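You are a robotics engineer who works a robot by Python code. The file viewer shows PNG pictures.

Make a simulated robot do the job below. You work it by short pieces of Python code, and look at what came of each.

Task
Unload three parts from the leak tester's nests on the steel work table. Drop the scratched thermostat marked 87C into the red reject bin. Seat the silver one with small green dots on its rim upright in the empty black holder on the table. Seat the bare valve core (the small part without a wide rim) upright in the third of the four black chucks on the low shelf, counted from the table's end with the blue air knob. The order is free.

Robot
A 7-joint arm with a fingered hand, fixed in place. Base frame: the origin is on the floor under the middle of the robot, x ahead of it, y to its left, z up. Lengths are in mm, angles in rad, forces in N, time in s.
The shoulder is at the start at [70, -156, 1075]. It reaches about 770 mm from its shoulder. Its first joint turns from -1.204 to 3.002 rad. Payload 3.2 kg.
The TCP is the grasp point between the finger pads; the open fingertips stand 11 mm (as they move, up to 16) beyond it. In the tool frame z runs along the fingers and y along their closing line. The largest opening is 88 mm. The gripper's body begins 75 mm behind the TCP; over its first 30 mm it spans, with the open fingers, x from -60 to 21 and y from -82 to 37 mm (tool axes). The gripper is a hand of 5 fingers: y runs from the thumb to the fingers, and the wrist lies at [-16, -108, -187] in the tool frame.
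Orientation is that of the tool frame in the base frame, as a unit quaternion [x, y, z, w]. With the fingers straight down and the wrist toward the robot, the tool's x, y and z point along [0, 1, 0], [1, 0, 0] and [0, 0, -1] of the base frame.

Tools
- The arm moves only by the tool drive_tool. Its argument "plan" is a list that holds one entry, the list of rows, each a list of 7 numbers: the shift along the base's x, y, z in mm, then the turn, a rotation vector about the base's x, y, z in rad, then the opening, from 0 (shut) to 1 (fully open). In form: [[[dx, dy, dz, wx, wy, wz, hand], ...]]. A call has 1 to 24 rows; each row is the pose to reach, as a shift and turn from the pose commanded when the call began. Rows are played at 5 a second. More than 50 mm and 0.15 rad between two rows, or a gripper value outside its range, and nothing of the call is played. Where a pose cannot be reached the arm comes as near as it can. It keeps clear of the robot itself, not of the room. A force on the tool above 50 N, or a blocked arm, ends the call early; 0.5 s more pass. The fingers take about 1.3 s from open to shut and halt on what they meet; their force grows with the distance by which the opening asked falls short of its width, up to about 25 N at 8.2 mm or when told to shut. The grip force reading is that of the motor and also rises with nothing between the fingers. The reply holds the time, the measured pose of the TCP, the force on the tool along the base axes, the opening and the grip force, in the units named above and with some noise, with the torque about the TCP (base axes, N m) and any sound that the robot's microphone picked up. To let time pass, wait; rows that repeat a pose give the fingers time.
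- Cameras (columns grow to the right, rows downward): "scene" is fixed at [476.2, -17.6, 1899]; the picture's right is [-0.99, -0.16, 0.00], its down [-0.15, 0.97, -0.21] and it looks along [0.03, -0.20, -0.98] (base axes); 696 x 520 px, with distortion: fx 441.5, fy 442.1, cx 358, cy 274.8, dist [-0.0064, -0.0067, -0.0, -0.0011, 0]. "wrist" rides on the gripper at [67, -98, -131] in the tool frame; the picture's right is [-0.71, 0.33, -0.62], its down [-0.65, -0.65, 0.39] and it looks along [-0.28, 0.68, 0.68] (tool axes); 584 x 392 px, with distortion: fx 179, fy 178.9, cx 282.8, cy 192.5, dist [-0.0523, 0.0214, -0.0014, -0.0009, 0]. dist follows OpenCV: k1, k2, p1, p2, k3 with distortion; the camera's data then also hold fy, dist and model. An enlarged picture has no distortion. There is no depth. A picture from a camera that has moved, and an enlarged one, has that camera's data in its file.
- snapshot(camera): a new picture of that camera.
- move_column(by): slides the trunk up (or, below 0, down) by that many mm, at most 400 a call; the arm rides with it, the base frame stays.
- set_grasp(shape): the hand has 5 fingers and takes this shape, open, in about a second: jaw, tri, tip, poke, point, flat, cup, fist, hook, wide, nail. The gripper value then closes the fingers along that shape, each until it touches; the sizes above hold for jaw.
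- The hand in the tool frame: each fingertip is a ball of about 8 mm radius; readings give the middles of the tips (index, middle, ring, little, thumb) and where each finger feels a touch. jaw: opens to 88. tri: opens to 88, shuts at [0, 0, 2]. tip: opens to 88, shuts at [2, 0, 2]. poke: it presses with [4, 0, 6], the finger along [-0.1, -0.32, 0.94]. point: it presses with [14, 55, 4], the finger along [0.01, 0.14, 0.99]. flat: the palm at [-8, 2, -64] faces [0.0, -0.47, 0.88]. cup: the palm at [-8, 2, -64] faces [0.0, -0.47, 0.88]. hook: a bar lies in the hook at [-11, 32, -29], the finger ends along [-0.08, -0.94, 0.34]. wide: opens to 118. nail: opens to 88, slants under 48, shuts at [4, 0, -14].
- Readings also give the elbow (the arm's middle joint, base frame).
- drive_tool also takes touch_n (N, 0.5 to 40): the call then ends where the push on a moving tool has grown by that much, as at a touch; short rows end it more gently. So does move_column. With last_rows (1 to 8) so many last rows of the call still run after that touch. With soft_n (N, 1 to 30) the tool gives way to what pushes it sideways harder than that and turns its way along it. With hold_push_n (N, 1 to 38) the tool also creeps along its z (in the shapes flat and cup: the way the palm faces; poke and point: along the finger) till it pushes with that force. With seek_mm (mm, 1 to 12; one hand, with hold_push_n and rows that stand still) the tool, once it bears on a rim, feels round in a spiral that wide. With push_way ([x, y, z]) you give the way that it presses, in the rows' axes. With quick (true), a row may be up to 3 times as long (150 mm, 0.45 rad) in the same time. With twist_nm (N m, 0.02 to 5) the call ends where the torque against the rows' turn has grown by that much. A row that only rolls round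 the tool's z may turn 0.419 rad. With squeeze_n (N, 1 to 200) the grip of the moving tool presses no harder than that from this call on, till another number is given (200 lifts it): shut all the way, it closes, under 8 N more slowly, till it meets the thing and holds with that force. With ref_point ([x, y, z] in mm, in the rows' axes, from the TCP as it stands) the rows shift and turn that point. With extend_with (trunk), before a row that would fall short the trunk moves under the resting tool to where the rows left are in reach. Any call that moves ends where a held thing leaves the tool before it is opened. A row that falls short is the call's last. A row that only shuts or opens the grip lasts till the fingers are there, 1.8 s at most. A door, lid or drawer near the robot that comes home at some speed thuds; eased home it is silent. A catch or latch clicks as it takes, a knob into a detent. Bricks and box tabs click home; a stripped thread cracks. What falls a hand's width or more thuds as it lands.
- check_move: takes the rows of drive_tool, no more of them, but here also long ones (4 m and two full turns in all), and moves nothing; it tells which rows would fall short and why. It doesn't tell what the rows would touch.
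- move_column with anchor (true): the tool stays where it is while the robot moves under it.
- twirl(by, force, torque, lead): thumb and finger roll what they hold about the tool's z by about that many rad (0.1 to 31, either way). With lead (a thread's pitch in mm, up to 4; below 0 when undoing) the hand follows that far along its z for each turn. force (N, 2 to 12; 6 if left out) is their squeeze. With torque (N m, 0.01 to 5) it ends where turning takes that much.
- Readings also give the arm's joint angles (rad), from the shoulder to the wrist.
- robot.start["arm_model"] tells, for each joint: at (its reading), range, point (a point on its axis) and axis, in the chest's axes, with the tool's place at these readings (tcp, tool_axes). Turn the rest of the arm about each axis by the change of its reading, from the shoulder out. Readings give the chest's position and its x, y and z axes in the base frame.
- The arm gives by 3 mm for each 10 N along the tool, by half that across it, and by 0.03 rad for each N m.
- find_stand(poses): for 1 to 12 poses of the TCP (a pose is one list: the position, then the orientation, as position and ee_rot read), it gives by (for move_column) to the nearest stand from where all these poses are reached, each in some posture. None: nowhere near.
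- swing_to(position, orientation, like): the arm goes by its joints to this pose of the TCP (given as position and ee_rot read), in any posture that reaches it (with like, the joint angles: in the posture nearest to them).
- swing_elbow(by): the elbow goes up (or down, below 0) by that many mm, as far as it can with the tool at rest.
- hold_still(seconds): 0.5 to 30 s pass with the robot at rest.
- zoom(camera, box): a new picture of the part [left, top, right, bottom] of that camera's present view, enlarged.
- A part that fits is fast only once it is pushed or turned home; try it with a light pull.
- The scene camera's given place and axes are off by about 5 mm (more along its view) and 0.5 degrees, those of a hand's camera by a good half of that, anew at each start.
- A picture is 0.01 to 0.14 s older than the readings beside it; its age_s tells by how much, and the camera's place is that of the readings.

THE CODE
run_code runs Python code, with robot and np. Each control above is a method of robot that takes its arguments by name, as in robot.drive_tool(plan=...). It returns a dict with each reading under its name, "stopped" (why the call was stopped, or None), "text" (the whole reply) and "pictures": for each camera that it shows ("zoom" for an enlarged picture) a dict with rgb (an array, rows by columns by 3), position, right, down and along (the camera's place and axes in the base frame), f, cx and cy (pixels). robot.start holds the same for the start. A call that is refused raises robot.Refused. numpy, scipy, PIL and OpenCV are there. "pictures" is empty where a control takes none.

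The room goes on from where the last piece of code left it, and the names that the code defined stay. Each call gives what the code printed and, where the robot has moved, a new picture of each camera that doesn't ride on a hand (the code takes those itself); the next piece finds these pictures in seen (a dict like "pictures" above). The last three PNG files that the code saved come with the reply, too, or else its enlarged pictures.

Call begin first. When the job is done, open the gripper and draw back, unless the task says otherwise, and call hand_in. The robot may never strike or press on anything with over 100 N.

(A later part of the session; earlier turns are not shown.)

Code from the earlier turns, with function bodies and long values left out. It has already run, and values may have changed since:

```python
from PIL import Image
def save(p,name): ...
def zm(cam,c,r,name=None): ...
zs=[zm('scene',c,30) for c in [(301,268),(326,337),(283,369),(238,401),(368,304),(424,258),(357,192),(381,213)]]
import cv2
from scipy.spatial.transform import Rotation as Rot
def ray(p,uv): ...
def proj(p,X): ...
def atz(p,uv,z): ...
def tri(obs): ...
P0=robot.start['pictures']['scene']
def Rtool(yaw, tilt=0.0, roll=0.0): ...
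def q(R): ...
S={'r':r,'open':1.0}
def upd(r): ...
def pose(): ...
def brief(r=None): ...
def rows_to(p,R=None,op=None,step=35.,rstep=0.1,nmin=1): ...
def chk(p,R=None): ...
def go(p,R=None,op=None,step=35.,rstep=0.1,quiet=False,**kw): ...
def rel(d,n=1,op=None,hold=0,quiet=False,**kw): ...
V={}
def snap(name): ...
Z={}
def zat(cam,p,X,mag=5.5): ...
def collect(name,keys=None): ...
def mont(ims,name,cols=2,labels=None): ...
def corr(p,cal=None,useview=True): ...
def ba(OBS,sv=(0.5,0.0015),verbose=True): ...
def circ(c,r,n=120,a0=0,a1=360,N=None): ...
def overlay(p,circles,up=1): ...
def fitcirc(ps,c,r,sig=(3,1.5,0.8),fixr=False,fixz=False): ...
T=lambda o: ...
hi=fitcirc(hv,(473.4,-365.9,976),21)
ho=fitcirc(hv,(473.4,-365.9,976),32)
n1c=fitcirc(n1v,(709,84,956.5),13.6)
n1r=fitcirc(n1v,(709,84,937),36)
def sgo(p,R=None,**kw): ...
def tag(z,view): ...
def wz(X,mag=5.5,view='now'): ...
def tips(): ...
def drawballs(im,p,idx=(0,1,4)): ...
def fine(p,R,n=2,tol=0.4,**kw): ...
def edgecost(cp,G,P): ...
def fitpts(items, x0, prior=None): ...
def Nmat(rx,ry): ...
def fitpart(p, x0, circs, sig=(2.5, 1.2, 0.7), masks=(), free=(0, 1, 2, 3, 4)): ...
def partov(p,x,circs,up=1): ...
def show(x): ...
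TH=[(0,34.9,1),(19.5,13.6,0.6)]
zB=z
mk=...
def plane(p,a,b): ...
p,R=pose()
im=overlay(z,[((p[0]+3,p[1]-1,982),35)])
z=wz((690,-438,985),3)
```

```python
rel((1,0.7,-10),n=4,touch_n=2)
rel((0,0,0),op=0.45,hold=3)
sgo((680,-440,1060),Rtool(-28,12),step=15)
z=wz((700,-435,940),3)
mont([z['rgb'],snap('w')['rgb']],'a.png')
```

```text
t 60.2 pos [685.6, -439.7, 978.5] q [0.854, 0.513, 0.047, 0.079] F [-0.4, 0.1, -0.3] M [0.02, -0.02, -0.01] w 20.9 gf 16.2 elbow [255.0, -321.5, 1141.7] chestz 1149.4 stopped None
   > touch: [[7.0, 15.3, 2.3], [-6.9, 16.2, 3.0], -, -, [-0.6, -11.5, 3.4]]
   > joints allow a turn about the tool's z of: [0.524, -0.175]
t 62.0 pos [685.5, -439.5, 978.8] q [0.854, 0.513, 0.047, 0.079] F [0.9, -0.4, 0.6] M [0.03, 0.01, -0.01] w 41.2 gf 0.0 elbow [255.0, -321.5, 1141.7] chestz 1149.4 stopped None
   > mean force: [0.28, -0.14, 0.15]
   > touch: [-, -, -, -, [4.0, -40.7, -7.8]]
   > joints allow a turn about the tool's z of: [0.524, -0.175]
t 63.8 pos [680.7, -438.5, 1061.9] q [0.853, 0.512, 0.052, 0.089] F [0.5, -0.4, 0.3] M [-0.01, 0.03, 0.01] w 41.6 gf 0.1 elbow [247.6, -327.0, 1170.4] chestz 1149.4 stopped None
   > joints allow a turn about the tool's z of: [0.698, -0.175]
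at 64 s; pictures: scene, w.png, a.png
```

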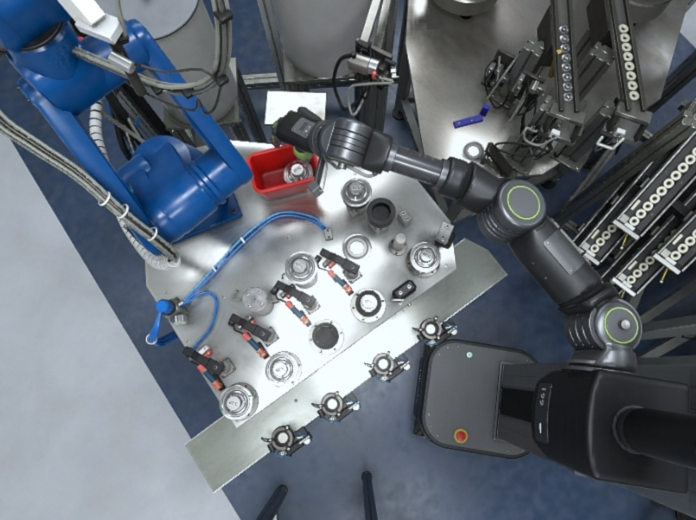

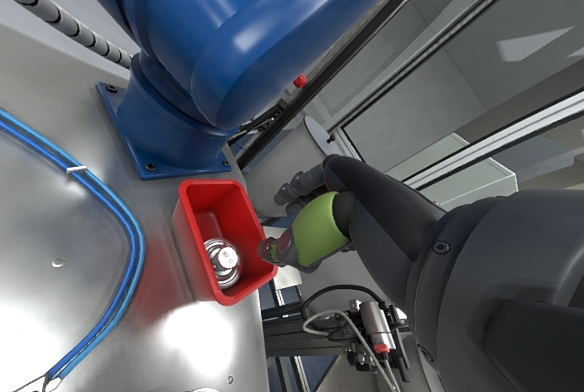

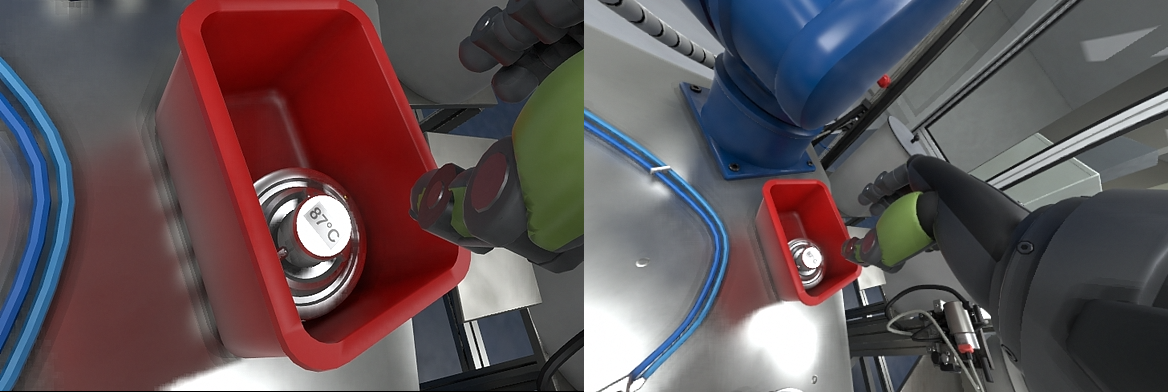

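```python
sgo((560,-380,1095),Rtool(-25,10),op=0.42)
sgo((580,-80,1080),Rtool(5,10))
Rg=Rtool(14,9)
sgo((690,78,1020),Rg,step=25)
print(chk((707.5,83,955),Rtool(14,8)))
sgo((707.3,83,985),Rg,step=12,touch_n=3)
z=wz(n1c[:3],5.5)
print(fitcirc([z],n1c[:3],13.6,fixr=True,fixz=True),fitcirc([z],n1r[:3],34.9,fixr=True,fixz=True)); print(tips())
mont([drawballs(overlay(z,[(n1c[:3],13.6),(n1r[:3],34.9)]),z),snap('w')['rgb']],'a.png',2)
```

```text
t 65.2 pos [558.8, -380.9, 1095.1] q [0.839, 0.537, 0.05, 0.076] F [-0.1, -0.1, 0.1] M [0.02, -0.01, -0.02] w 40.6 gf 1.8 elbow [140.5, -394.4, 1168.8] chestz 1155.4 stopped None
   > joints allow a turn about the tool's z of: [1.92, -0.349]
t 68.1 pos [582.2, -80.4, 1076.9] q [0.675, 0.733, 0.063, 0.059] F [0.5, 0.3, -0.7] M [-0.01, 0.0, 0.04] w 38.6 gf 0.0 elbow [250.1, -327.9, 1174.2] chestz 1157.9 stopped None
   > joints allow a turn about the tool's z of: [2.094, -0.524]
t 70.9 pos [687.0, 78.0, 1020.7] q [0.613, 0.787, 0.061, 0.047] F [-0.3, 0.0, 0.7] M [-0.01, -0.02, 0.02] w 38.6 gf 0.1 elbow [320.7, -156.1, 1159.9] chestz 1153.7 stopped None
   > joints allow a turn about the tool's z of: [0.698, -0.175]
every row is in reach
fingertips at the last pose, as now bent (base frame): [[732.0, 99.0, 956.0], [736.0, 81.0, 956.0], [705.0, 53.0, 1003.0], [706.0, 39.0, 1007.0], [683.0, 77.0, 950.0]]
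t 73.2 pos [708.9, 84.3, 984.7] q [0.613, 0.786, 0.064, 0.048] F [-0.6, -0.3, 0.7] M [0.0, 0.01, 0.01] w 38.6 gf 0.0 elbow [316.5, -120.3, 1145.1] chestz 1153.7 stopped None
   > joints allow a turn about the tool's z of: [0.349, -0.175]
[710.5  83.3 956.9  13.6] [710.2  83.5 937.7  34.9]
[[ 731.2  100.7  986.6]
 [ 736.3   81.4  986.3]
 [ 704.6   54.1 1030.7]
 [ 704.7   39.7 1036.3]
 [ 683.9   77.9  978.4]]
at 73 s; pictures: scene, w.png, a.png
```

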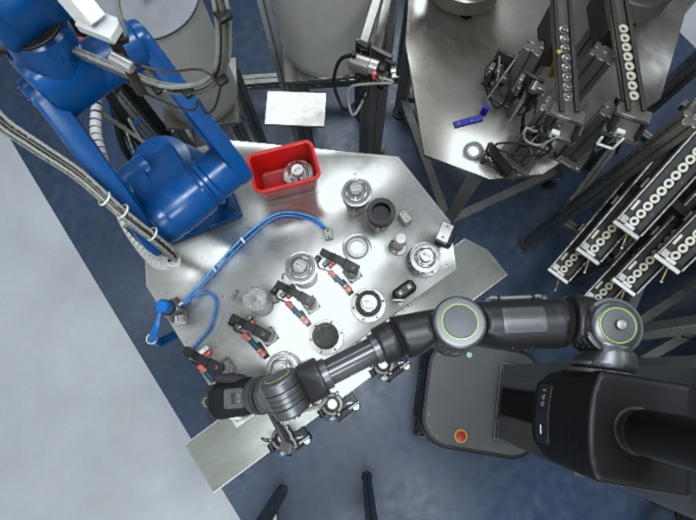

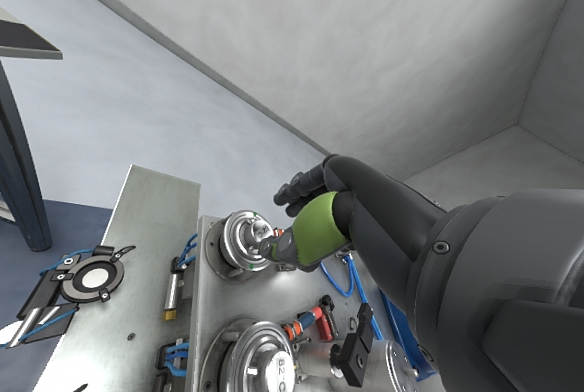

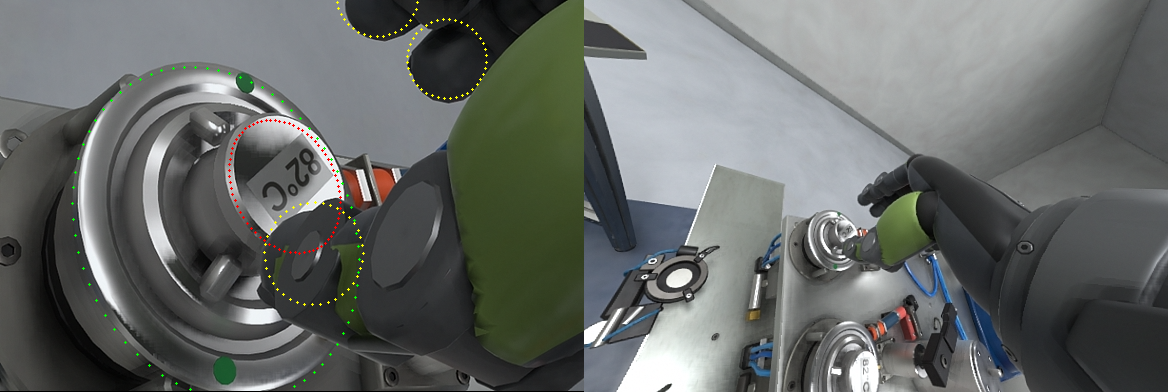

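```python
Rg=Rtool(14,8.3)
def hl(deg): a=np.radians(deg); return np.array([np.cos(a),np.sin(a)]),np.array([-np.sin(a),np.cos(a)])
h,lft=hl(14)
t2=np.array([710.3,83.4])-1.3*h+0.4*lft
sgo(list(t2)+[968],Rg,step=6,touch_n=2)
fine(np.array(list(t2)+[959]),Rg,n=3,touch_n=2)
z=wz(n1c[:3],5.5)
print(fitcirc([z],n1c[:3]+[1.5,0,0],13.6,fixr=True,fixz=True),fitcirc([z],n1r[:3]+[1.5,0,0],34.9,fixr=True,fixz=True)); print(tips()); print(t2)
mont([drawballs(overlay(z,[(n1c[:3],13.6),(n1r[:3],34.9)]),z),snap('w')['rgb']],'a.png',2)
```

```text
t 74.3 pos [709.8, 83.5, 969.4] q [0.613, 0.787, 0.058, 0.048] F [-0.4, -0.1, -0.6] M [0.01, -0.02, 0.0] w 38.6 gf 0.1 elbow [316.1, -113.1, 1139.6] chestz 1153.7 stopped None
   > joints allow a turn about the tool's z of: [0.349, -0.175]
t 76.9 pos [708.1, 84.7, 959.3] q [0.612, 0.787, 0.064, 0.044] F [0.5, -0.2, -0.4] M [0.0, -0.04, -0.02] w 38.6 gf 0.0 elbow [315.9, -114.9, 1133.6] chestz 1153.7 stopped None
   > joints allow a turn about the tool's z of: [0.349, -0.175]
[709.3  82.6 956.9  13.6] [709.   82.7 937.7  34.9]
[[ 730.3  101.2  961.2]
 [ 735.5   81.9  960.7]
 [ 704.2   54.3 1005.2]
 [ 704.4   39.8 1010.7]
 [ 683.1   78.3  953.1]]
[708.9  83.5]
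at 77 s; pictures: scene, w.png, a.png
```

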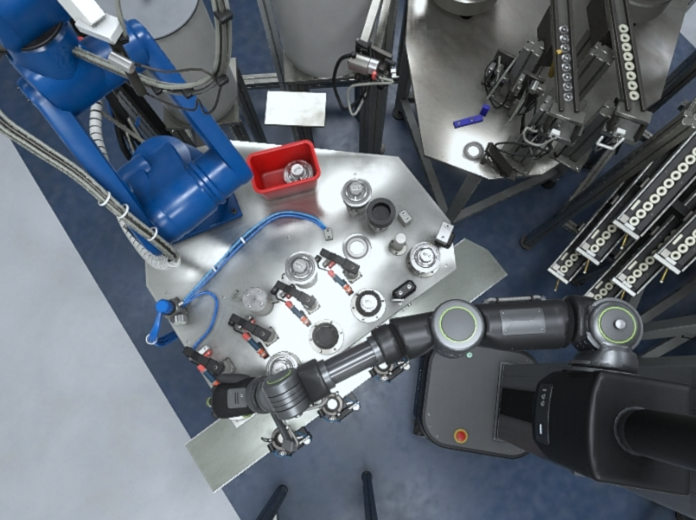

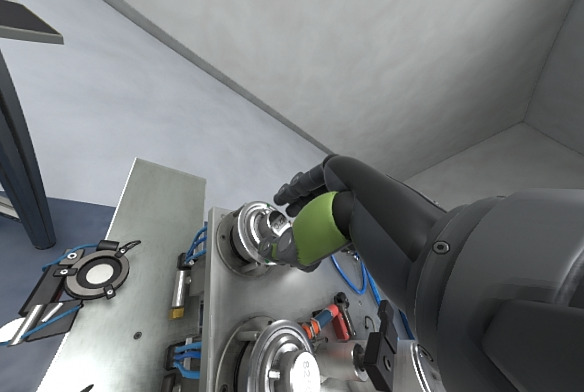

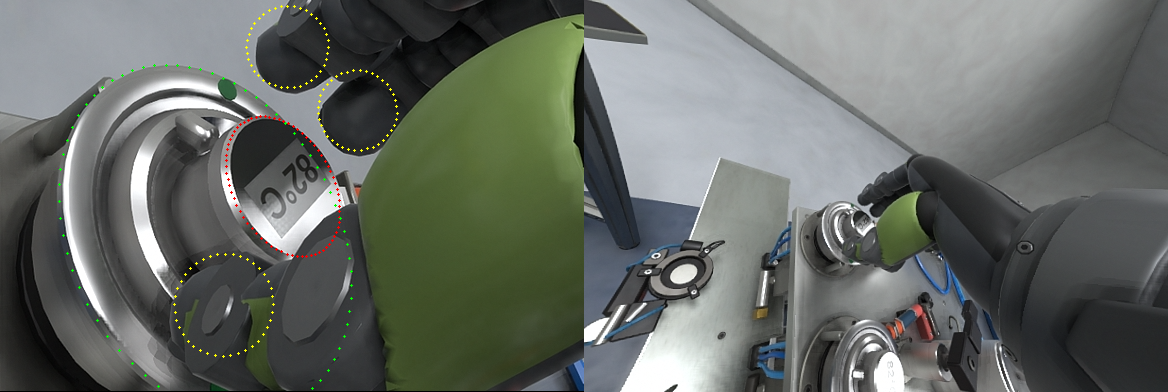

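```python
t2=np.array([709.2,82.7])-1.4*h+0.4*lft
for t in (6,6.5,7,7.5): print(t,chk(list(t2)+[955],Rtool(14,t)).split('\n')[0])
Rg=Rtool(14,7.5)
fine(np.array(list(t2)+[958]),Rg,n=2,touch_n=2)
def relpart(c):
    p,R=pose(); return R.T@(np.array(c)-p)
z=wz(n1c[:3],5.5)
a=fitcirc([z],n1c[:3],13.6,fixr=True,fixz=True);b=fitcirc([z],n1r[:3],34.9,fixr=True,fixz=True); print(a,b,relpart(a[:3])); print(tips()); print(t2)
```

```text
6 every row is in reach
6.5 every row is in reach
7 every row is in reach
7.5 every row is in reach
t 78.3 pos [708.8, 81.2, 958.0] q [0.616, 0.785, 0.049, 0.04] F [0.3, -0.1, 1.0] M [0.03, 0.01, 0.02] w 38.6 gf 0.0 elbow [311.7, -105.2, 1136.3] chestz 1153.7 stopped None
   > joints allow a turn about the tool's z of: [0.349, -0.175]
[707.6  83.  956.9  13.6] [707.5  83.  937.7  34.9] [ 2.  -0.8  1. ]
[[ 731.2   97.5  959. ]
 [ 736.2   78.1  958.8]
 [ 705.8   51.7 1004.5]
 [ 706.    37.3 1010.3]
 [ 683.5   74.9  952.6]]
[707.7  82.7]
at 78 s; pictures: scene, 312_zoom.png
```

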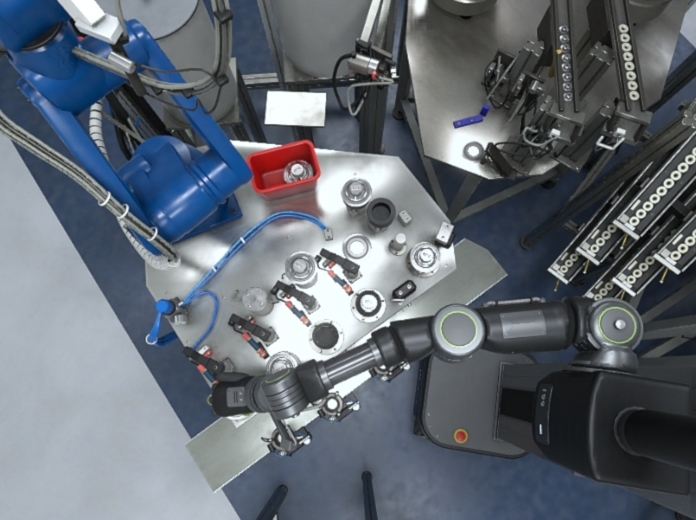

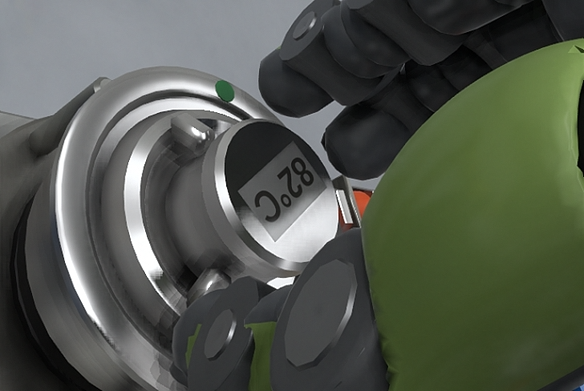

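```python
def camtool(p):
    # tool pose from the picture's nominal camera pose
    A=np.stack([p['right'],p['down'],p['along']],1); R=A@A_t.T
    return p['position']-R@c_t,R
As=[];cs=[]
for vn in ('v1','v2','v3','v4','v5','v6'):
    pp,R=V[vn]['pose']; As.append(Rot.from_matrix(R.T@np.stack([V[vn]['right'],V[vn]['down'],V[vn]['along']],1)).as_matrix()); cs.append(R.T@(V[vn]['position']-pp))
A_t=Rot.from_matrix(np.array(As)).mean().as_matrix(); c_t=np.mean(cs,0); print(c_t,np.std(cs,0))
def handmask(z):
    # polygons over the hand, from the fingertip readings
    cp=corr(z); p,R=camtool(z); ft=np.array(S['r']['fingertips']); out=[]
    for i,back in ((0,(0,25,-60)),(1,(0,25,-60)),(4,(0,-35,-60))):
        pts=[]
        for c,r in ((ft[i],10.5),(ft[i]+np.array(back),15)):
            X=p+R@c; d=X-cp['position']; d/=np.linalg.norm(d); a=np.cross(d,[0,0,1.]); a/=np.linalg.norm(a)
            pts+=list(proj(cp,circ(X,r,24,N=np.stack([a,np.cross(d,a),d],1))))
        out.append(cv2.convexHull(np.array(pts,np.int32))[:,0])
    return out
def meas(x0,circs=TH,free=(0,1,2),mag=5,name='a.png',top=19.5):
    z=wz(np.array(x0[:3])+[0,0,5],mag); mk=handmask(z)
    x=fitpart(z,x0,circs,masks=mk,free=free); p,R=camtool(z)
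    cap=x[:3]+Nmat(*x[3:])[:,2]*top
    print('part',show(x),'tcp',p,'cap-tcp (base)',cap-p,'tool',R.T@(cap-p))
    im=partov(z,x,circs); cv2.polylines(im,[m.astype(np.int32) for m in mk],True,(255,255,0),1)
    if name: Image.fromarray(im).save(name)
    return x,cap-p,z
for i in range(2): x,d,z=meas([708,83,937.7,0,0])
x,d,z=meas([708,83,937.7,0,0],free=(0,1,2,3,4))
```

```text
[  67.4  -99.5 -130.4] [0.5 0.7 1.1]
part ([708.1, 82.9, 937.0], 'tilt deg', [0.0, 0.0]) tcp [707.3  80.3 958.7] cap-tcp (base) [ 0.8  2.6 -2.2] tool [2.3 1.1 2.4]
part ([708.1, 82.9, 936.9], 'tilt deg', [0.0, 0.0]) tcp [707.3  80.3 958.7] cap-tcp (base) [ 0.8  2.6 -2.3] tool [2.3 1.1 2.4]
part ([707.9, 83.0, 937.0], 'tilt deg', [0.2, 0.3]) tcp [707.3  80.3 958.7] cap-tcp (base) [ 0.7  2.6 -2.2] tool [2.4 1.  2.3]
at 78 s; pictures: a.png
```

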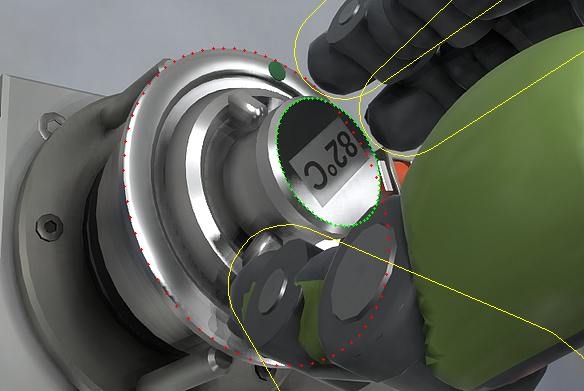

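```python
xb=fitpart(zB,[550.8,-79.5,984.5,0,0],TH,masks=mk); p,R=camtool(zB)
cap=xb[:3]+Nmat(*xb[3:])[:,2]*19.5
print(p,zB['pose'][0],R.T@(cap-p))
for i in range(4):
    r=upd(robot.hold_still(seconds=0.5)); w=robot.snapshot(camera='wrist')['pictures']['wrist']; print(r['position'],r['ee_rot'],camtool(w)[0],np.round(q(camtool(w)[1]),4).tolist())
```

```text
[ 548.9  -78.8 1003.6] [ 547.4  -80.2 1001.6] [-0.9  1.2 -1.2]
[708.8, 81.3, 957.8] [0.616, 0.785, 0.049, 0.04] [707.3  80.4 958.5] [0.6157, 0.7855, 0.0484, 0.0404]
[708.8, 81.4, 957.8] [0.616, 0.785, 0.049, 0.04] [707.3  80.6 958.5] [0.6156, 0.7855, 0.0485, 0.0404]
[708.8, 81.4, 957.9] [0.616, 0.785, 0.049, 0.04] [707.3  80.6 958.6] [0.6156, 0.7855, 0.0485, 0.0404]
[708.8, 81.4, 957.9] [0.616, 0.785, 0.049, 0.04] [707.3  80.5 958.6] [0.6156, 0.7855, 0.0485, 0.0405]
at 80 s; pictures: scene
```

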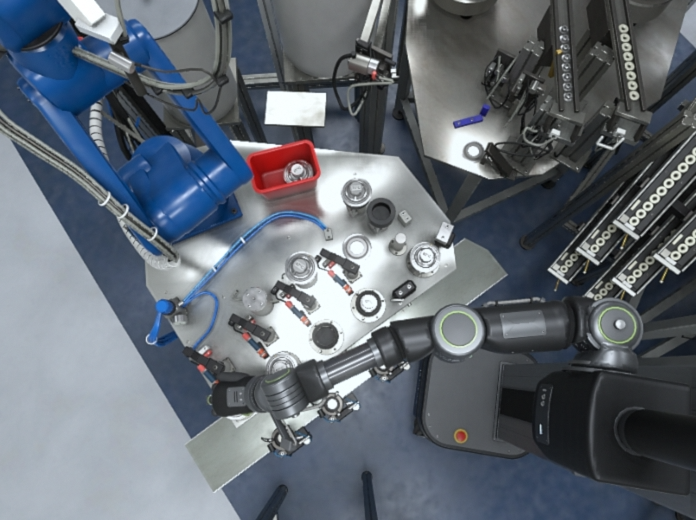

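```python
def servo(x0,want,circs=TH,top=19.5,n=3,tol=0.45,touch=2.5,lat_only=False):
    x=np.array(x0,float)
    for i in range(n+1):
        x,d,z=meas(x,circs,top=top); R=camtool(z)[1]
        e=d-R@np.array(want,float)
        if lat_only: e[2]=0
        if np.linalg.norm(e)<tol or i==n: break
        r=rel(e,n=max(1,int(np.ceil(np.linalg.norm(e)/1.5))),hold=1,touch_n=touch)
        if r['stopped']: x,d,z=meas(x,circs,top=top); break
    return x,e
x,e=servo(x,(-0.3,1.2,-1.0)); print(e)
```

```text
part ([707.9, 83.1, 937.1], 'tilt deg', [0.2, 0.3]) tcp [707.3  80.5 958.6] cap-tcp (base) [ 0.7  2.6 -2. ] tool [2.3 1.  2.1]
t 81.3 pos [706.7, 83.5, 954.4] q [0.617, 0.785, 0.049, 0.04] F [-1.1, 0.2, -0.1] M [-0.01, 0.01, 0.01] w 38.6 gf 0.0 elbow [316.7, -102.7, 1138.3] chestz 1153.7 stopped None
   > joints allow a turn about the tool's z of: [0.175, -0.175]
part ([709.7, 84.2, 937.8], 'tilt deg', [0.2, 0.3]) tcp [708.7  84.1 955.6] cap-tcp (base) [ 1.1 -0.   1.6] tool [-0.3  1.3 -1.5]
t 81.9 pos [706.6, 83.9, 954.5] q [0.616, 0.785, 0.049, 0.04] F [-0.4, -0.9, 0.8] M [-0.01, -0.01, 0.0] w 38.6 gf 0.1 elbow [316.7, -102.7, 1138.3] chestz 1153.7 stopped None
   > joints allow a turn about the tool's z of: [0.349, -0.175]
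part ([709.7, 84.0, 937.8], 'tilt deg', [0.2, 0.3]) tcp [708.6  84.5 955.8] cap-tcp (base) [ 1.2 -0.5  1.6] tool [-0.8  1.2 -1.4]
t 82.5 pos [707.5, 83.9, 956.7] q [0.616, 0.785, 0.049, 0.04] F [-0.2, -0.5, 1.0] M [-0.01, -0.01, 0.03] w 38.6 gf 0.2 elbow [312.9, -104.9, 1136.0] chestz 1153.7 stopped None
   > joints allow a turn about the tool's z of: [0.349, -0.175]
part ([708.5, 83.8, 938.8], 'tilt deg', [0.2, 0.3]) tcp [707.7  83.8 957.7] cap-tcp (base) [ 0.9 -0.1  0.6] tool [-0.3  0.9 -0.5]
[-0.2 -0.  -0.6]
at 83 s; pictures: scene, a.png
```

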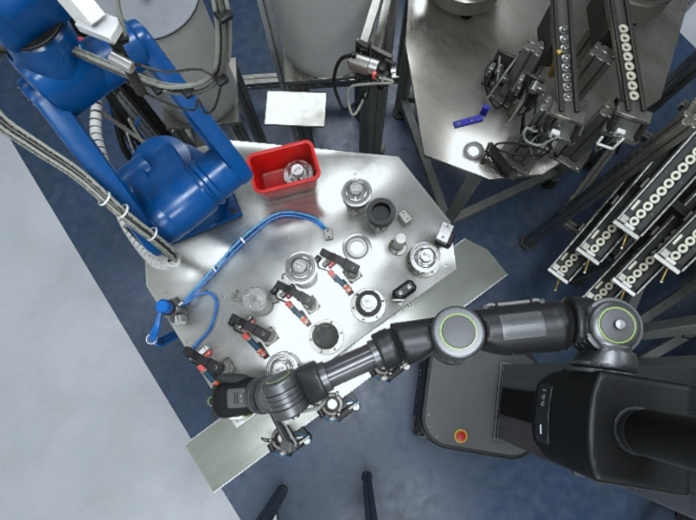

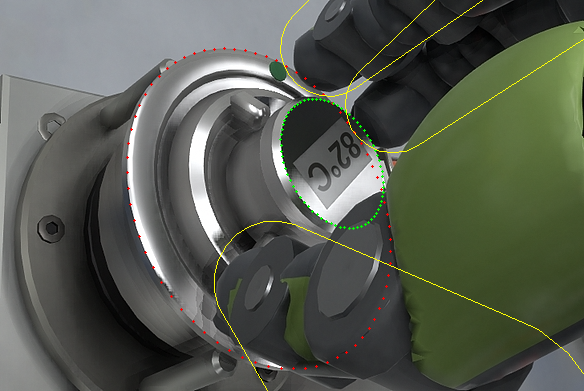

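```python
rel((0,0,-1.0),n=1,hold=1,touch_n=2.5)
x,d,z=meas(x)
r=rel((0,0,0),op=0.0,hold=2,squeeze_n=4); print(r['fingertips'])
r=rel((0,0,0),op=0.0,hold=2,squeeze_n=16); print(r['fingertips'])
x,d,z=meas(x,free=(0,1,2,3,4))
```

```text
t 83.2 pos [708.4, 83.3, 954.7] q [0.616, 0.785, 0.049, 0.04] F [0.4, 0.1, -0.6] M [0.02, 0.0, 0.01] w 38.6 gf 0.1 elbow [314.5, -106.0, 1137.7] chestz 1153.7 stopped None
   > joints allow a turn about the tool's z of: [0.349, -0.175]
part ([709.6, 83.5, 938.1], 'tilt deg', [0.2, 0.3]) tcp [708.6  82.6 956. ] cap-tcp (base) [1.1 0.8 1.6] tool [ 0.5  1.5 -1.4]
t 84.7 pos [708.5, 83.5, 954.6] q [0.616, 0.785, 0.049, 0.04] F [0.2, -1.0, -0.1] M [-0.03, 0.01, 0.0] w 30.6 gf 3.8 elbow [314.5, -106.0, 1137.7] chestz 1153.7 stopped None
   > mean force: [0.13, -0.21, 0.01]
   > touch: [-, [-6.1, 15.4, 2.9], -, -, -]
   > joints allow a turn about the tool's z of: [0.349, -0.175]
[[10.8, 25.3, 3.2], [-9.4, 20.8, 3.3], [-28.1, -4.0, -47.3], [-42.1, -6.5, -53.4], [0.1, -19.3, 1.8]]
t 85.8 pos [708.5, 83.6, 954.6] q [0.617, 0.785, 0.049, 0.04] F [0.2, 1.2, -0.6] M [0.03, 0.0, 0.01] w 27.4 gf 11.2 elbow [314.5, -106.0, 1137.7] chestz 1153.7 stopped None
   > mean force: [0.13, -0.03, -0.03]
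   > touch: [[7.1, 17.0, 2.0], [-7.2, 16.4, 2.9], -, -, [-0.1, -11.3, 2.0]]
   > joints allow a turn about the tool's z of: [0.349, -0.175]
[[9.5, 22.2, 2.7], [-10.1, 21.0, 3.4], [-27.1, -4.0, -54.4], [-42.4, -5.9, -58.5], [-0.3, -16.8, 1.7]]
part ([710.2, 84.2, 936.5], 'tilt deg', [2.6, 3.2]) tcp [708.6  82.9 955.9] cap-tcp (base) [2.7 0.5 0. ] tool [-0.2  2.7  0.3]
at 86 s; pictures: scene, a.png
```

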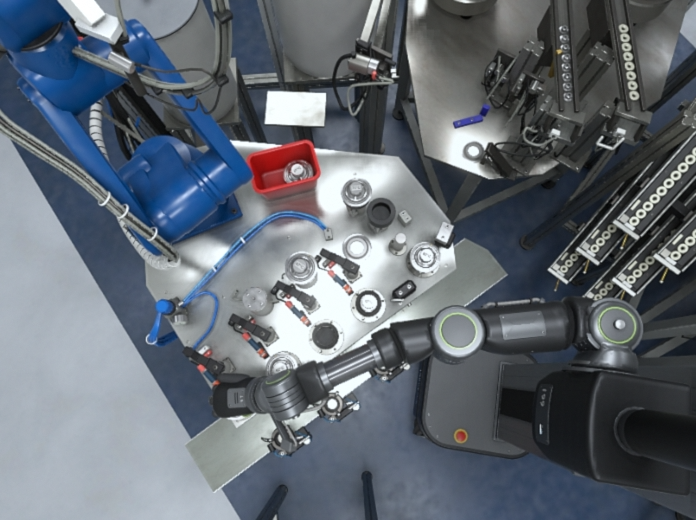

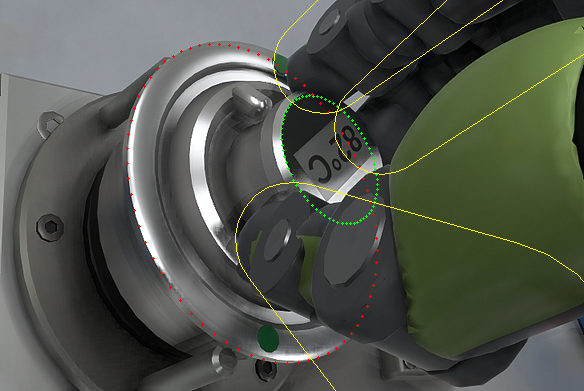

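```python
zG0=z
r=rel((0,0,0),op=0.0,hold=3,squeeze_n=16); print(r['fingertips'])
print(chk(pose()[0]+[0,0,40]).split('\n')[0])
r=rel((0,0,6),n=3,hold=3); print(r['fingertips'])
if not r['stopped']:
    r=rel((0,0,30),n=10,hold=3); print(r['fingertips'])
x[2]+=36; x[3:]=0
x,d,z=meas(x,free=(0,1,2,3,4),mag=5.5,name=None); zG1=z
Image.fromarray(partov(z,x,TH,2)).save('a.png')
```

```text
t 86.6 pos [708.6, 83.6, 954.6] q [0.616, 0.785, 0.049, 0.04] F [0.5, 0.2, -0.4] M [0.0, -0.01, 0.02] w 24.0 gf 11.2 elbow [314.5, -106.0, 1137.7] chestz 1153.7 stopped None
   > mean force: [0.05, -0.01, 0.07]
   > touch: [[7.2, 17.3, 0.6], [-7.7, 16.0, 3.3], -, -, [0.4, -11.3, 1.8]]
   > joints allow a turn about the tool's z of: [0.349, -0.175]
[[9.5, 22.2, 2.7], [-9.6, 20.9, 4.0], [-29.1, -3.0, -55.3], [-42.0, -5.0, -60.5], [-0.7, -16.1, 2.3]]
every row is in reach
t 87.9 pos [707.7, 84.5, 960.7] q [0.616, 0.785, 0.049, 0.04] F [0.1, -0.2, -1.0] M [-0.04, 0.0, -0.02] w 25.5 gf 16.1 elbow [316.5, -106.1, 1138.3] chestz 1153.7 stopped None
   > mean force: [0.3, -0.32, -0.86]
   > touch: [[6.2, 17.5, 0.8], [-8.5, 15.6, 3.2], -, -, [-1.1, -9.8, 2.8]]
   > joints allow a turn about the tool's z of: [0.349, -0.175]
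[[9.5, 22.2, 2.7], [-9.6, 20.3, 3.4], [-29.1, -3.0, -55.3], [-42.0, -5.0, -60.5], [-1.3, -15.6, 1.7]]
t 90.7 pos [707.4, 83.6, 990.3] q [0.616, 0.785, 0.049, 0.04] F [-0.4, 1.3, 0.4] M [0.01, 0.02, 0.01] w 24.1 gf 16.5 elbow [314.9, -109.4, 1151.9] chestz 1153.7 stopped None
   > mean force: [-0.2, -0.1, -0.66]
   > touch: [[7.4, 16.6, 0.9], [-7.5, 15.4, 3.1], -, -, [0.9, -11.2, 2.8]]
   > joints allow a turn about the tool's z of: [0.349, -0.175]
[[9.5, 22.2, 2.7], [-9.6, 20.3, 3.4], [-29.1, -3.0, -55.3], [-42.0, -5.0, -60.5], [1.4, -16.1, 1.8]]
part ([710.0, 85.4, 971.2], 'tilt deg', [2.1, 0.5]) tcp [707.7  83.7 990.7] cap-tcp (base) [2.5 1.  0. ] tool [0.4 2.6 0.3]
at 91 s; pictures: scene, a.png
```

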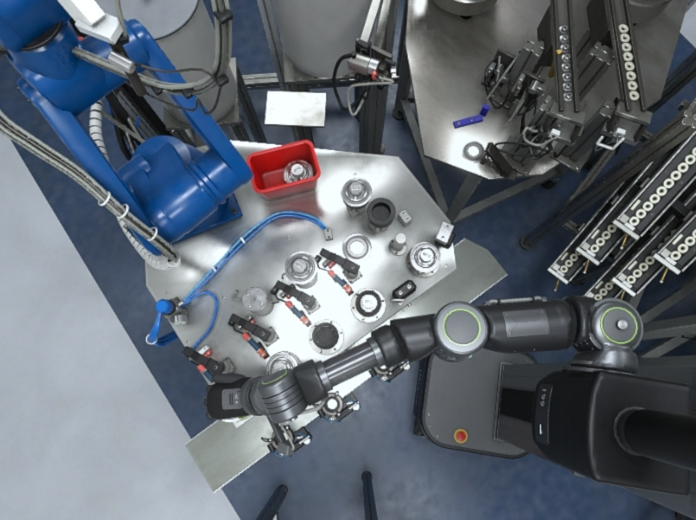

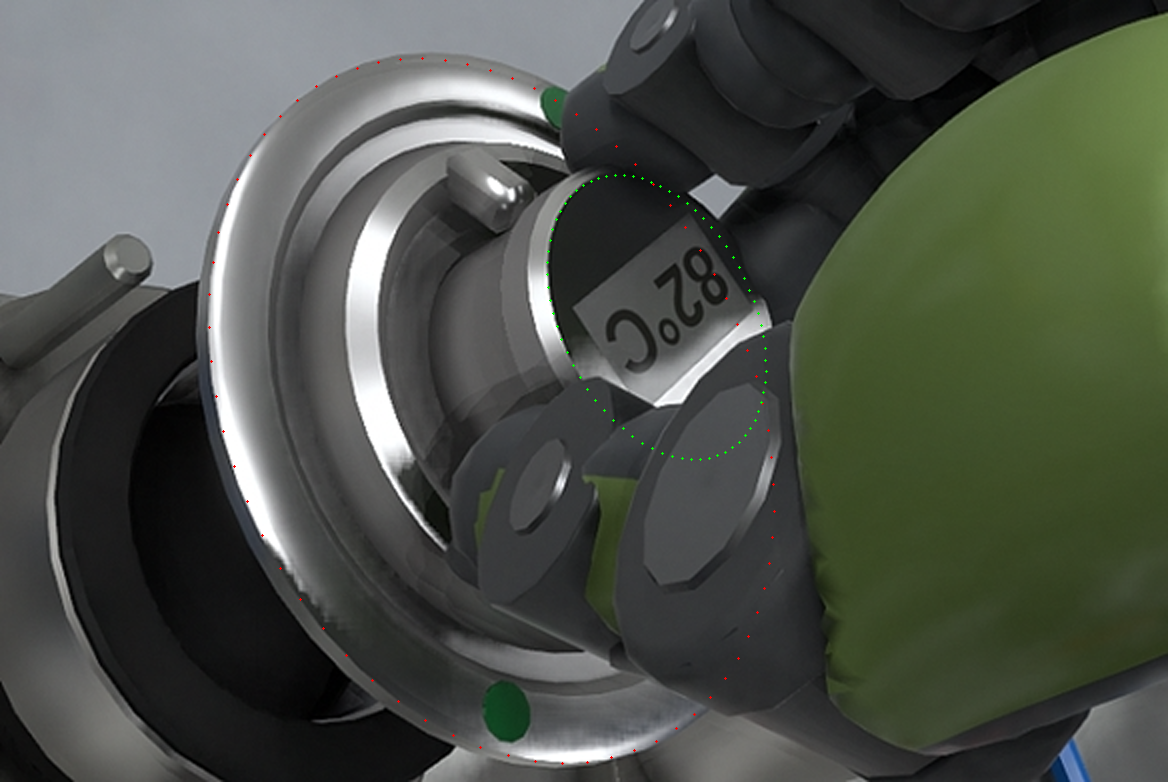

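```python
tv=[zs[6],Z['v1']['holder'],Z['v3']['t71']]
t71c=fitcirc(tv,(535,-398,1008.5),13.6); t71r=fitcirc(tv,(535,-398,989),35); print(t71c,t71r,'gap',np.linalg.norm(t71c[:2]-(hi[:2]+ho[:2])/2)-70)
print('post top',T([(zs[5],(146,86)),(Z['v1']['n5'],(498,180))]))
mont([overlay(p,[(t71c[:3],13.6),(t71r[:3],t71r[3])]) for p in tv],'a.png',3)
sgo((690,75,1015),Rtool(14,7.5),step=10)
sgo((600,0,1075),Rtool(10,7.5),step=20)
print(chk((480,-330,1075),Rtool(-55,7.5)))
```

```text
[ 532.8 -399.7 1005.6   14.5] [ 532.4 -397.7  991.7   34.4] gap -0.5384058348885503
post top (array([ 420.2, -315.7,  969.7]), [0.28126416904437174, 0.28126416904443935])
t 91.9 pos [690.1, 73.6, 1015.1] q [0.613, 0.787, 0.052, 0.039] F [-0.4, 1.2, -0.8] M [0.01, 0.02, 0.03] w 23.8 gf 15.8 elbow [318.9, -149.0, 1160.0] chestz 1153.7 stopped None
   > touch: [[6.4, 17.1, 0.9], [-8.2, 15.9, 3.0], -, -, [0.8, -9.9, 2.0]]
   > joints allow a turn about the tool's z of: [0.524, -0.175]
t 94.3 pos [600.1, -0.2, 1074.5] q [0.642, 0.764, 0.049, 0.042] F [0.1, -0.1, -0.9] M [0.02, -0.01, -0.02] w 23.8 gf 16.2 elbow [293.9, -273.0, 1180.6] chestz 1158.8 stopped None
   > touch: [[7.4, 17.1, 1.0], [-8.4, 16.1, 2.7], -, -, [-0.6, -11.4, 2.5]]
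   > joints allow a turn about the tool's z of: [1.571, -0.524]
every row is in reach
fingertips at the last pose, as now bent (base frame): [[500.0, -342.0, 1076.0], [483.0, -351.0, 1076.0], [450.0, -337.0, 1130.0], [438.0, -342.0, 1135.0], [470.0, -316.0, 1072.0]]
at 94 s; pictures: scene
```

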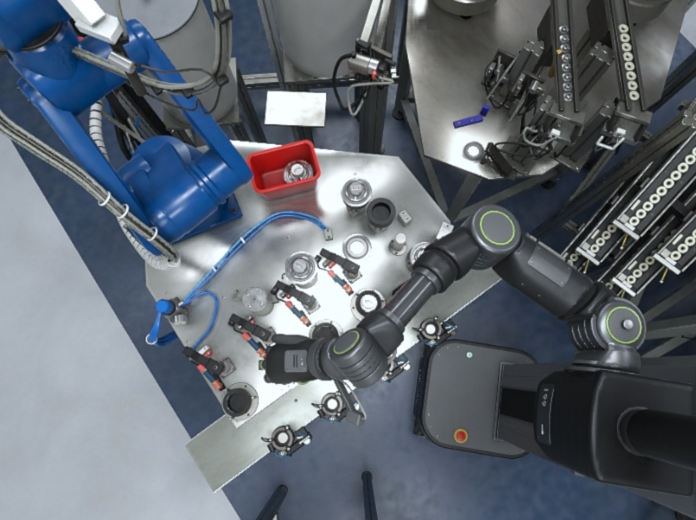

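```python
sgo((490,-330,1075),Rtool(-55,7.5),step=20,rstep=0.06)
sgo((480,-385,1075),Rtool(-55,7.5),step=15,rstep=0.06)
upd(robot.hold_still(seconds=0.5))
zh=wz((490,-375,985),4,view='v7'); 
zs_=zat('scene',P0,pose()[0],6); zs_['cam']='scene'; zs_['view']='scene'
mont([overlay(zh,[((471.8,-366.5,978.4),20.6),((471.8,-366.5,978.4),31.8),((533,-398,989),35)]),zs_['rgb']],'b.png')
```

```text
t 99.3 pos [489.4, -329.7, 1076.1] q [0.951, 0.301, 0.021, 0.063] F [-0.2, 0.1, -0.6] M [-0.03, 0.01, 0.02] w 24.2 gf 16.0 elbow [151.6, -392.1, 1171.1] chestz 1150.4 stopped None
   > touch: [[7.0, 17.4, 1.8], [-6.5, 15.8, 3.3], -, -, [0.2, -11.9, 1.9]]
   > joints allow a turn about the tool's z of: [0.349, -1.047]
t 100.6 pos [480.3, -384.9, 1074.9] q [0.951, 0.302, 0.021, 0.063] F [0.1, -0.8, -0.9] M [0.02, 0.03, -0.06] w 24.2 gf 16.1 elbow [121.2, -401.0, 1164.8] chestz 1150.4 stopped None
   > touch: [[6.6, 17.4, 1.8], [-5.7, 15.8, 2.8], -, -, [-0.1, -11.1, 2.2]]
   > joints allow a turn about the tool's z of: [1.92, -0.873]
at 101 s; pictures: scene, b.png
```

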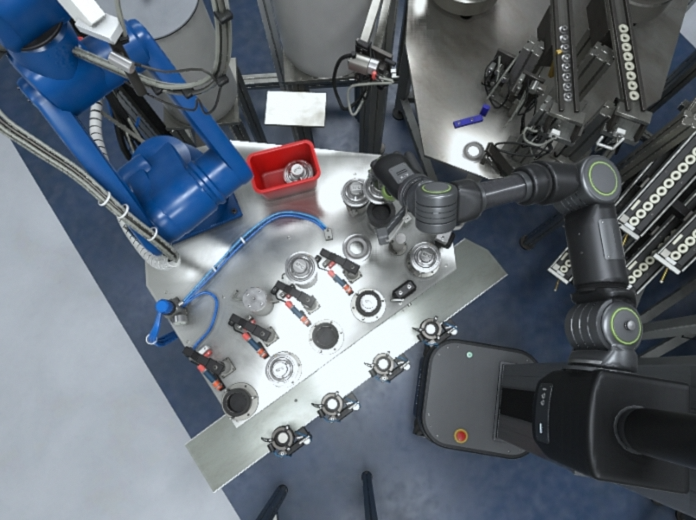

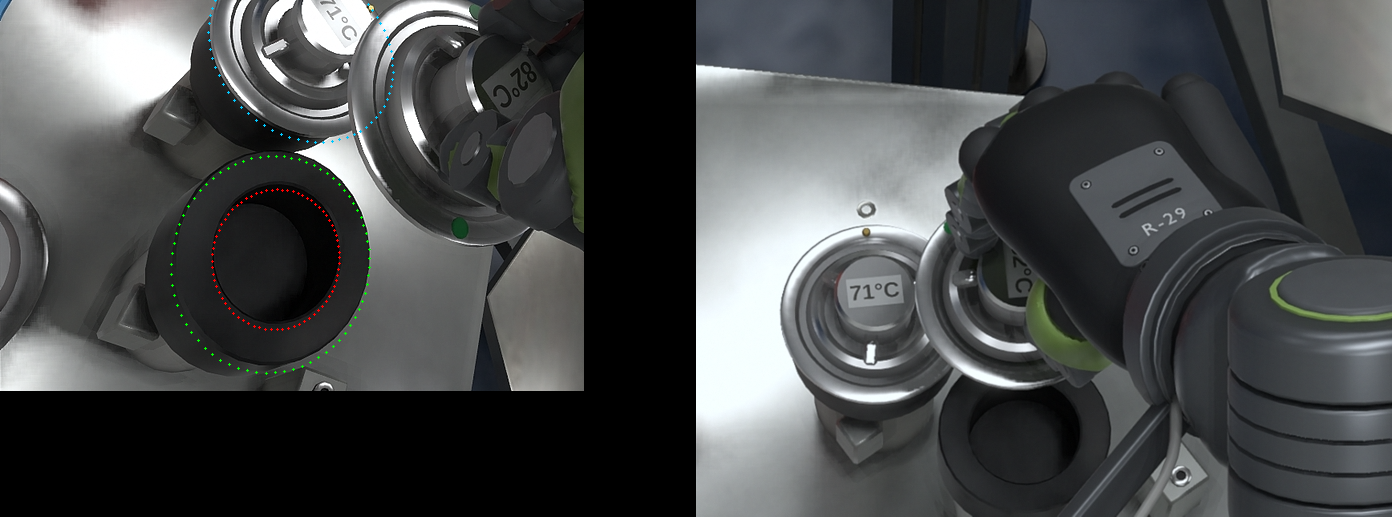

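```python
HOLD=[(0,20.6,1),(0,31.8,1)]
def ellmask(z,c,r,N=None): return proj(corr(z),circ(c,r,40,N=N))
def inhand(z,x):
    p,R=camtool(z); return R.T@(x[:3]-p),R.T@Nmat(*x[3:])[:,2]
def fromhand(ih,p,R):
    c=p+R@ih[0]; n=R@ih[1]; return np.array(list(c)+[-np.arcsin(n[1]),np.arcsin(n[0])])
ih=inhand(zG1,x); print(ih[0],np.round(ih[1],3).tolist())
def look_holder(ih,mag=3.8,dz=-25):
    p=pose()[0]; z=wz([p[0]*.5+236,p[1]*.5-183,(p[2]+dz)*.5+485],mag)
    p,R=camtool(z); x0=fromhand(ih,p,R); mk=handmask(z)
    xp=fitpart(z,x0,TH,masks=mk,sig=(1.5,0.8))
    mk2=mk+[ellmask(z,xp[:3],37,Nmat(*xp[3:]))]
    xh=fitpart(z,[471.8,-366.5,978.4,0,0],HOLD,masks=mk2,free=(0,1,2),sig=(4,2.5,1.2,.7))
    x7=fitpart(z,[532.8,-399.7,987.5,0,0]+np.r_[xh[:3]-[471.8,-366.5,978.4],0,0],TH,masks=mk2,free=(0,1,2),sig=(2,1.2,.7))
    print('tcp',p,'part',show(xp),'holder',xh[:3],'71-holder',x7[:3]-xh[:3],'part-holder',xp[:3]-xh[:3])
    N=Nmat(*xp[3:])
    im=overlay(z,[(xp[:3],34.9,N),(xp[:3]+N[:,2]*19.5,13.6,N),(xh[:3],20.6),(xh[:3],31.8),(x7[:3],34.9),(xp[:3]-N[:,2]*29,16,N)],2)
    Image.fromarray(im).save('a.png'); return xp,xh,x7,z
xp,xh,x7,z=look_holder(ih)
c=corr(zs[6]); print('71 scene',atz(c,(340,254),987.5),atz(c,(339,221),1007))
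```

```text
[ 1.2  0.1 19.6] [-0.041, 0.127, -0.991]
tcp [ 481.  -385.6 1075.7] part ([484.0, -386.9, 1056.1], 'tilt deg', [1.7, -1.8]) holder [ 473.6 -367.   978.7] 71-holder [ 59.8 -29.8  13.5] part-holder [ 10.4 -19.9  77.5]
71 scene [ 532.8 -399.5  987.5] [ 533.2 -400.  1007. ]
at 101 s; pictures: a.png
```

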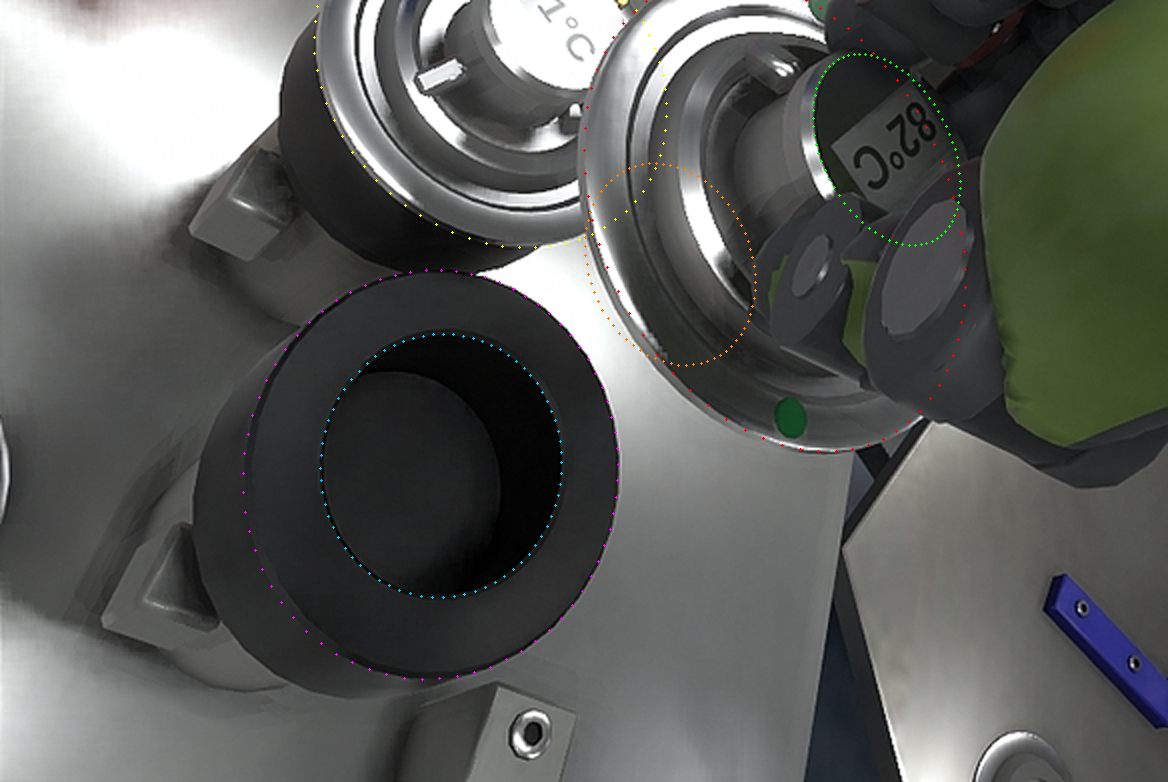

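```python
ih=inhand(z,xp)
def relmove(d,w=(0,0,0),ref=None,step=5,hold=1,**kw):
    d=np.array(d,float); w=np.array(w,float)
    n=int(max(1,np.ceil(np.linalg.norm(d)/step),np.ceil(np.linalg.norm(w)/0.03)))
    rows=[[float(a) for a in list(d*(i+1)/n)+list(w*(i+1)/n)+[S['open']]] for i in range(n)]; rows+=[rows[-1]]*hold
    if ref is not None: kw['ref_point']=[float(a) for a in ref]
    r=upd(robot.drive_tool(plan=[rows],**kw)); brief(r); return r
away=np.array([-0.878,0.478,0])
d=xh[:3]+1.5*away+[0,0,55]-xp[:3]
relmove(d,[-xp[3],-xp[4],0],ref=xp[:3]-camtool(z)[0],touch_n=2)
xp,xh,x7,z=look_holder(ih)
d=xh[:3]+1.5*away+[0,0,40]-xp[:3]
relmove(d,touch_n=2,step=3)
xp,xh,x7,z=look_holder(ih)
```

```text
t 102.8 pos [468.7, -363.3, 1052.3] q [0.951, 0.3, 0.0, 0.074] F [-0.5, -0.1, -0.7] M [0.03, -0.01, -0.01] w 24.0 gf 16.0 elbow [124.6, -400.2, 1164.3] chestz 1150.4 stopped None
   > touch: [[7.4, 16.3, 1.8], [-8.3, 14.8, 3.5], -, -, [-0.5, -11.3, 1.5]]
   > joints allow a turn about the tool's z of: [2.443, -0.873]
tcp [ 468.8 -364.  1052.7] part ([471.5, -366.2, 1032.7], 'tilt deg', [0.7, -1.5]) holder [ 472.6 -366.7  977. ] 71-holder [ 59.5 -28.1  13.8] part-holder [-1.1  0.5 55.7]
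t 104.5 pos [468.6, -362.5, 1037.4] q [0.951, 0.301, 0.0, 0.074] F [0.4, -0.1, -1.0] M [-0.01, -0.02, -0.03] w 24.0 gf 16.1 elbow [121.3, -401.0, 1159.5] chestz 1150.4 stopped None
   > touch: [[7.8, 17.0, 1.5], [-8.1, 14.9, 3.1], -, -, [-0.4, -10.8, 2.3]]
   > joints allow a turn about the tool's z of: [4.363, -1.047]
tcp [ 468.3 -364.1 1037.7] part ([470.6, -366.6, 1017.9], 'tilt deg', [-0.2, -0.6]) holder [ 472.3 -366.9  979.2] 71-holder [ 59.6 -28.4  11.8] part-holder [-1.7  0.3 38.6]
at 105 s; pictures: scene, a.png
```

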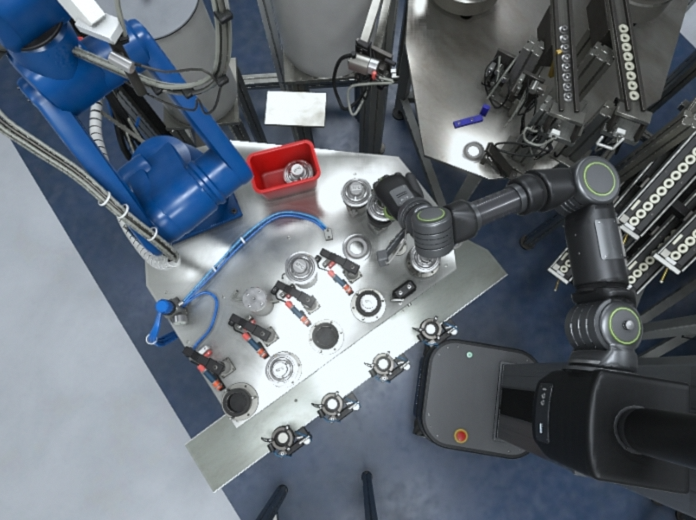

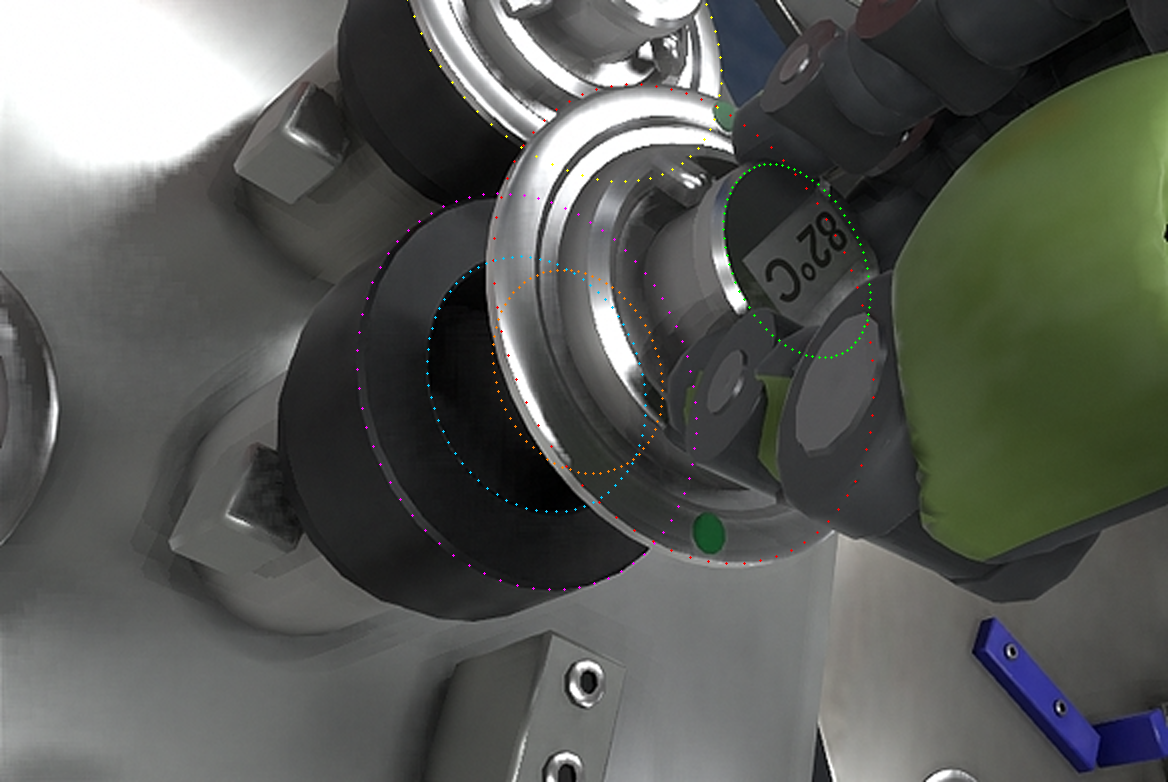

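```python
ih=inhand(z,xp)
r=relmove((0.2,0.3,-22),step=2,touch_n=2)
xp,xh,x7,z=look_holder(ih)
```

```text
t 107.3 pos [468.5, -363.4, 1013.5] q [0.951, 0.301, 0.0, 0.074] F [-0.7, 0.9, -1.5] M [0.0, 0.0, 0.0] w 23.5 gf 15.8 elbow [121.6, -404.5, 1155.6] chestz 1150.4 stopped None
   > touch: [[7.8, 17.7, 2.6], [-7.0, 15.7, 2.7], -, -, [0.0, -11.4, 1.7]]
   > joints allow a turn about the tool's z of: [4.363, -1.047]
tcp [ 468.9 -364.7 1016.4] part ([470.9, -366.8, 996.4], 'tilt deg', [1.3, -0.1]) holder [ 472.7 -367.2  981.8] 71-holder [ 60.9 -32.6  10.2] part-holder [-1.8  0.4 14.6]
at 107 s; pictures: scene, a.png
```

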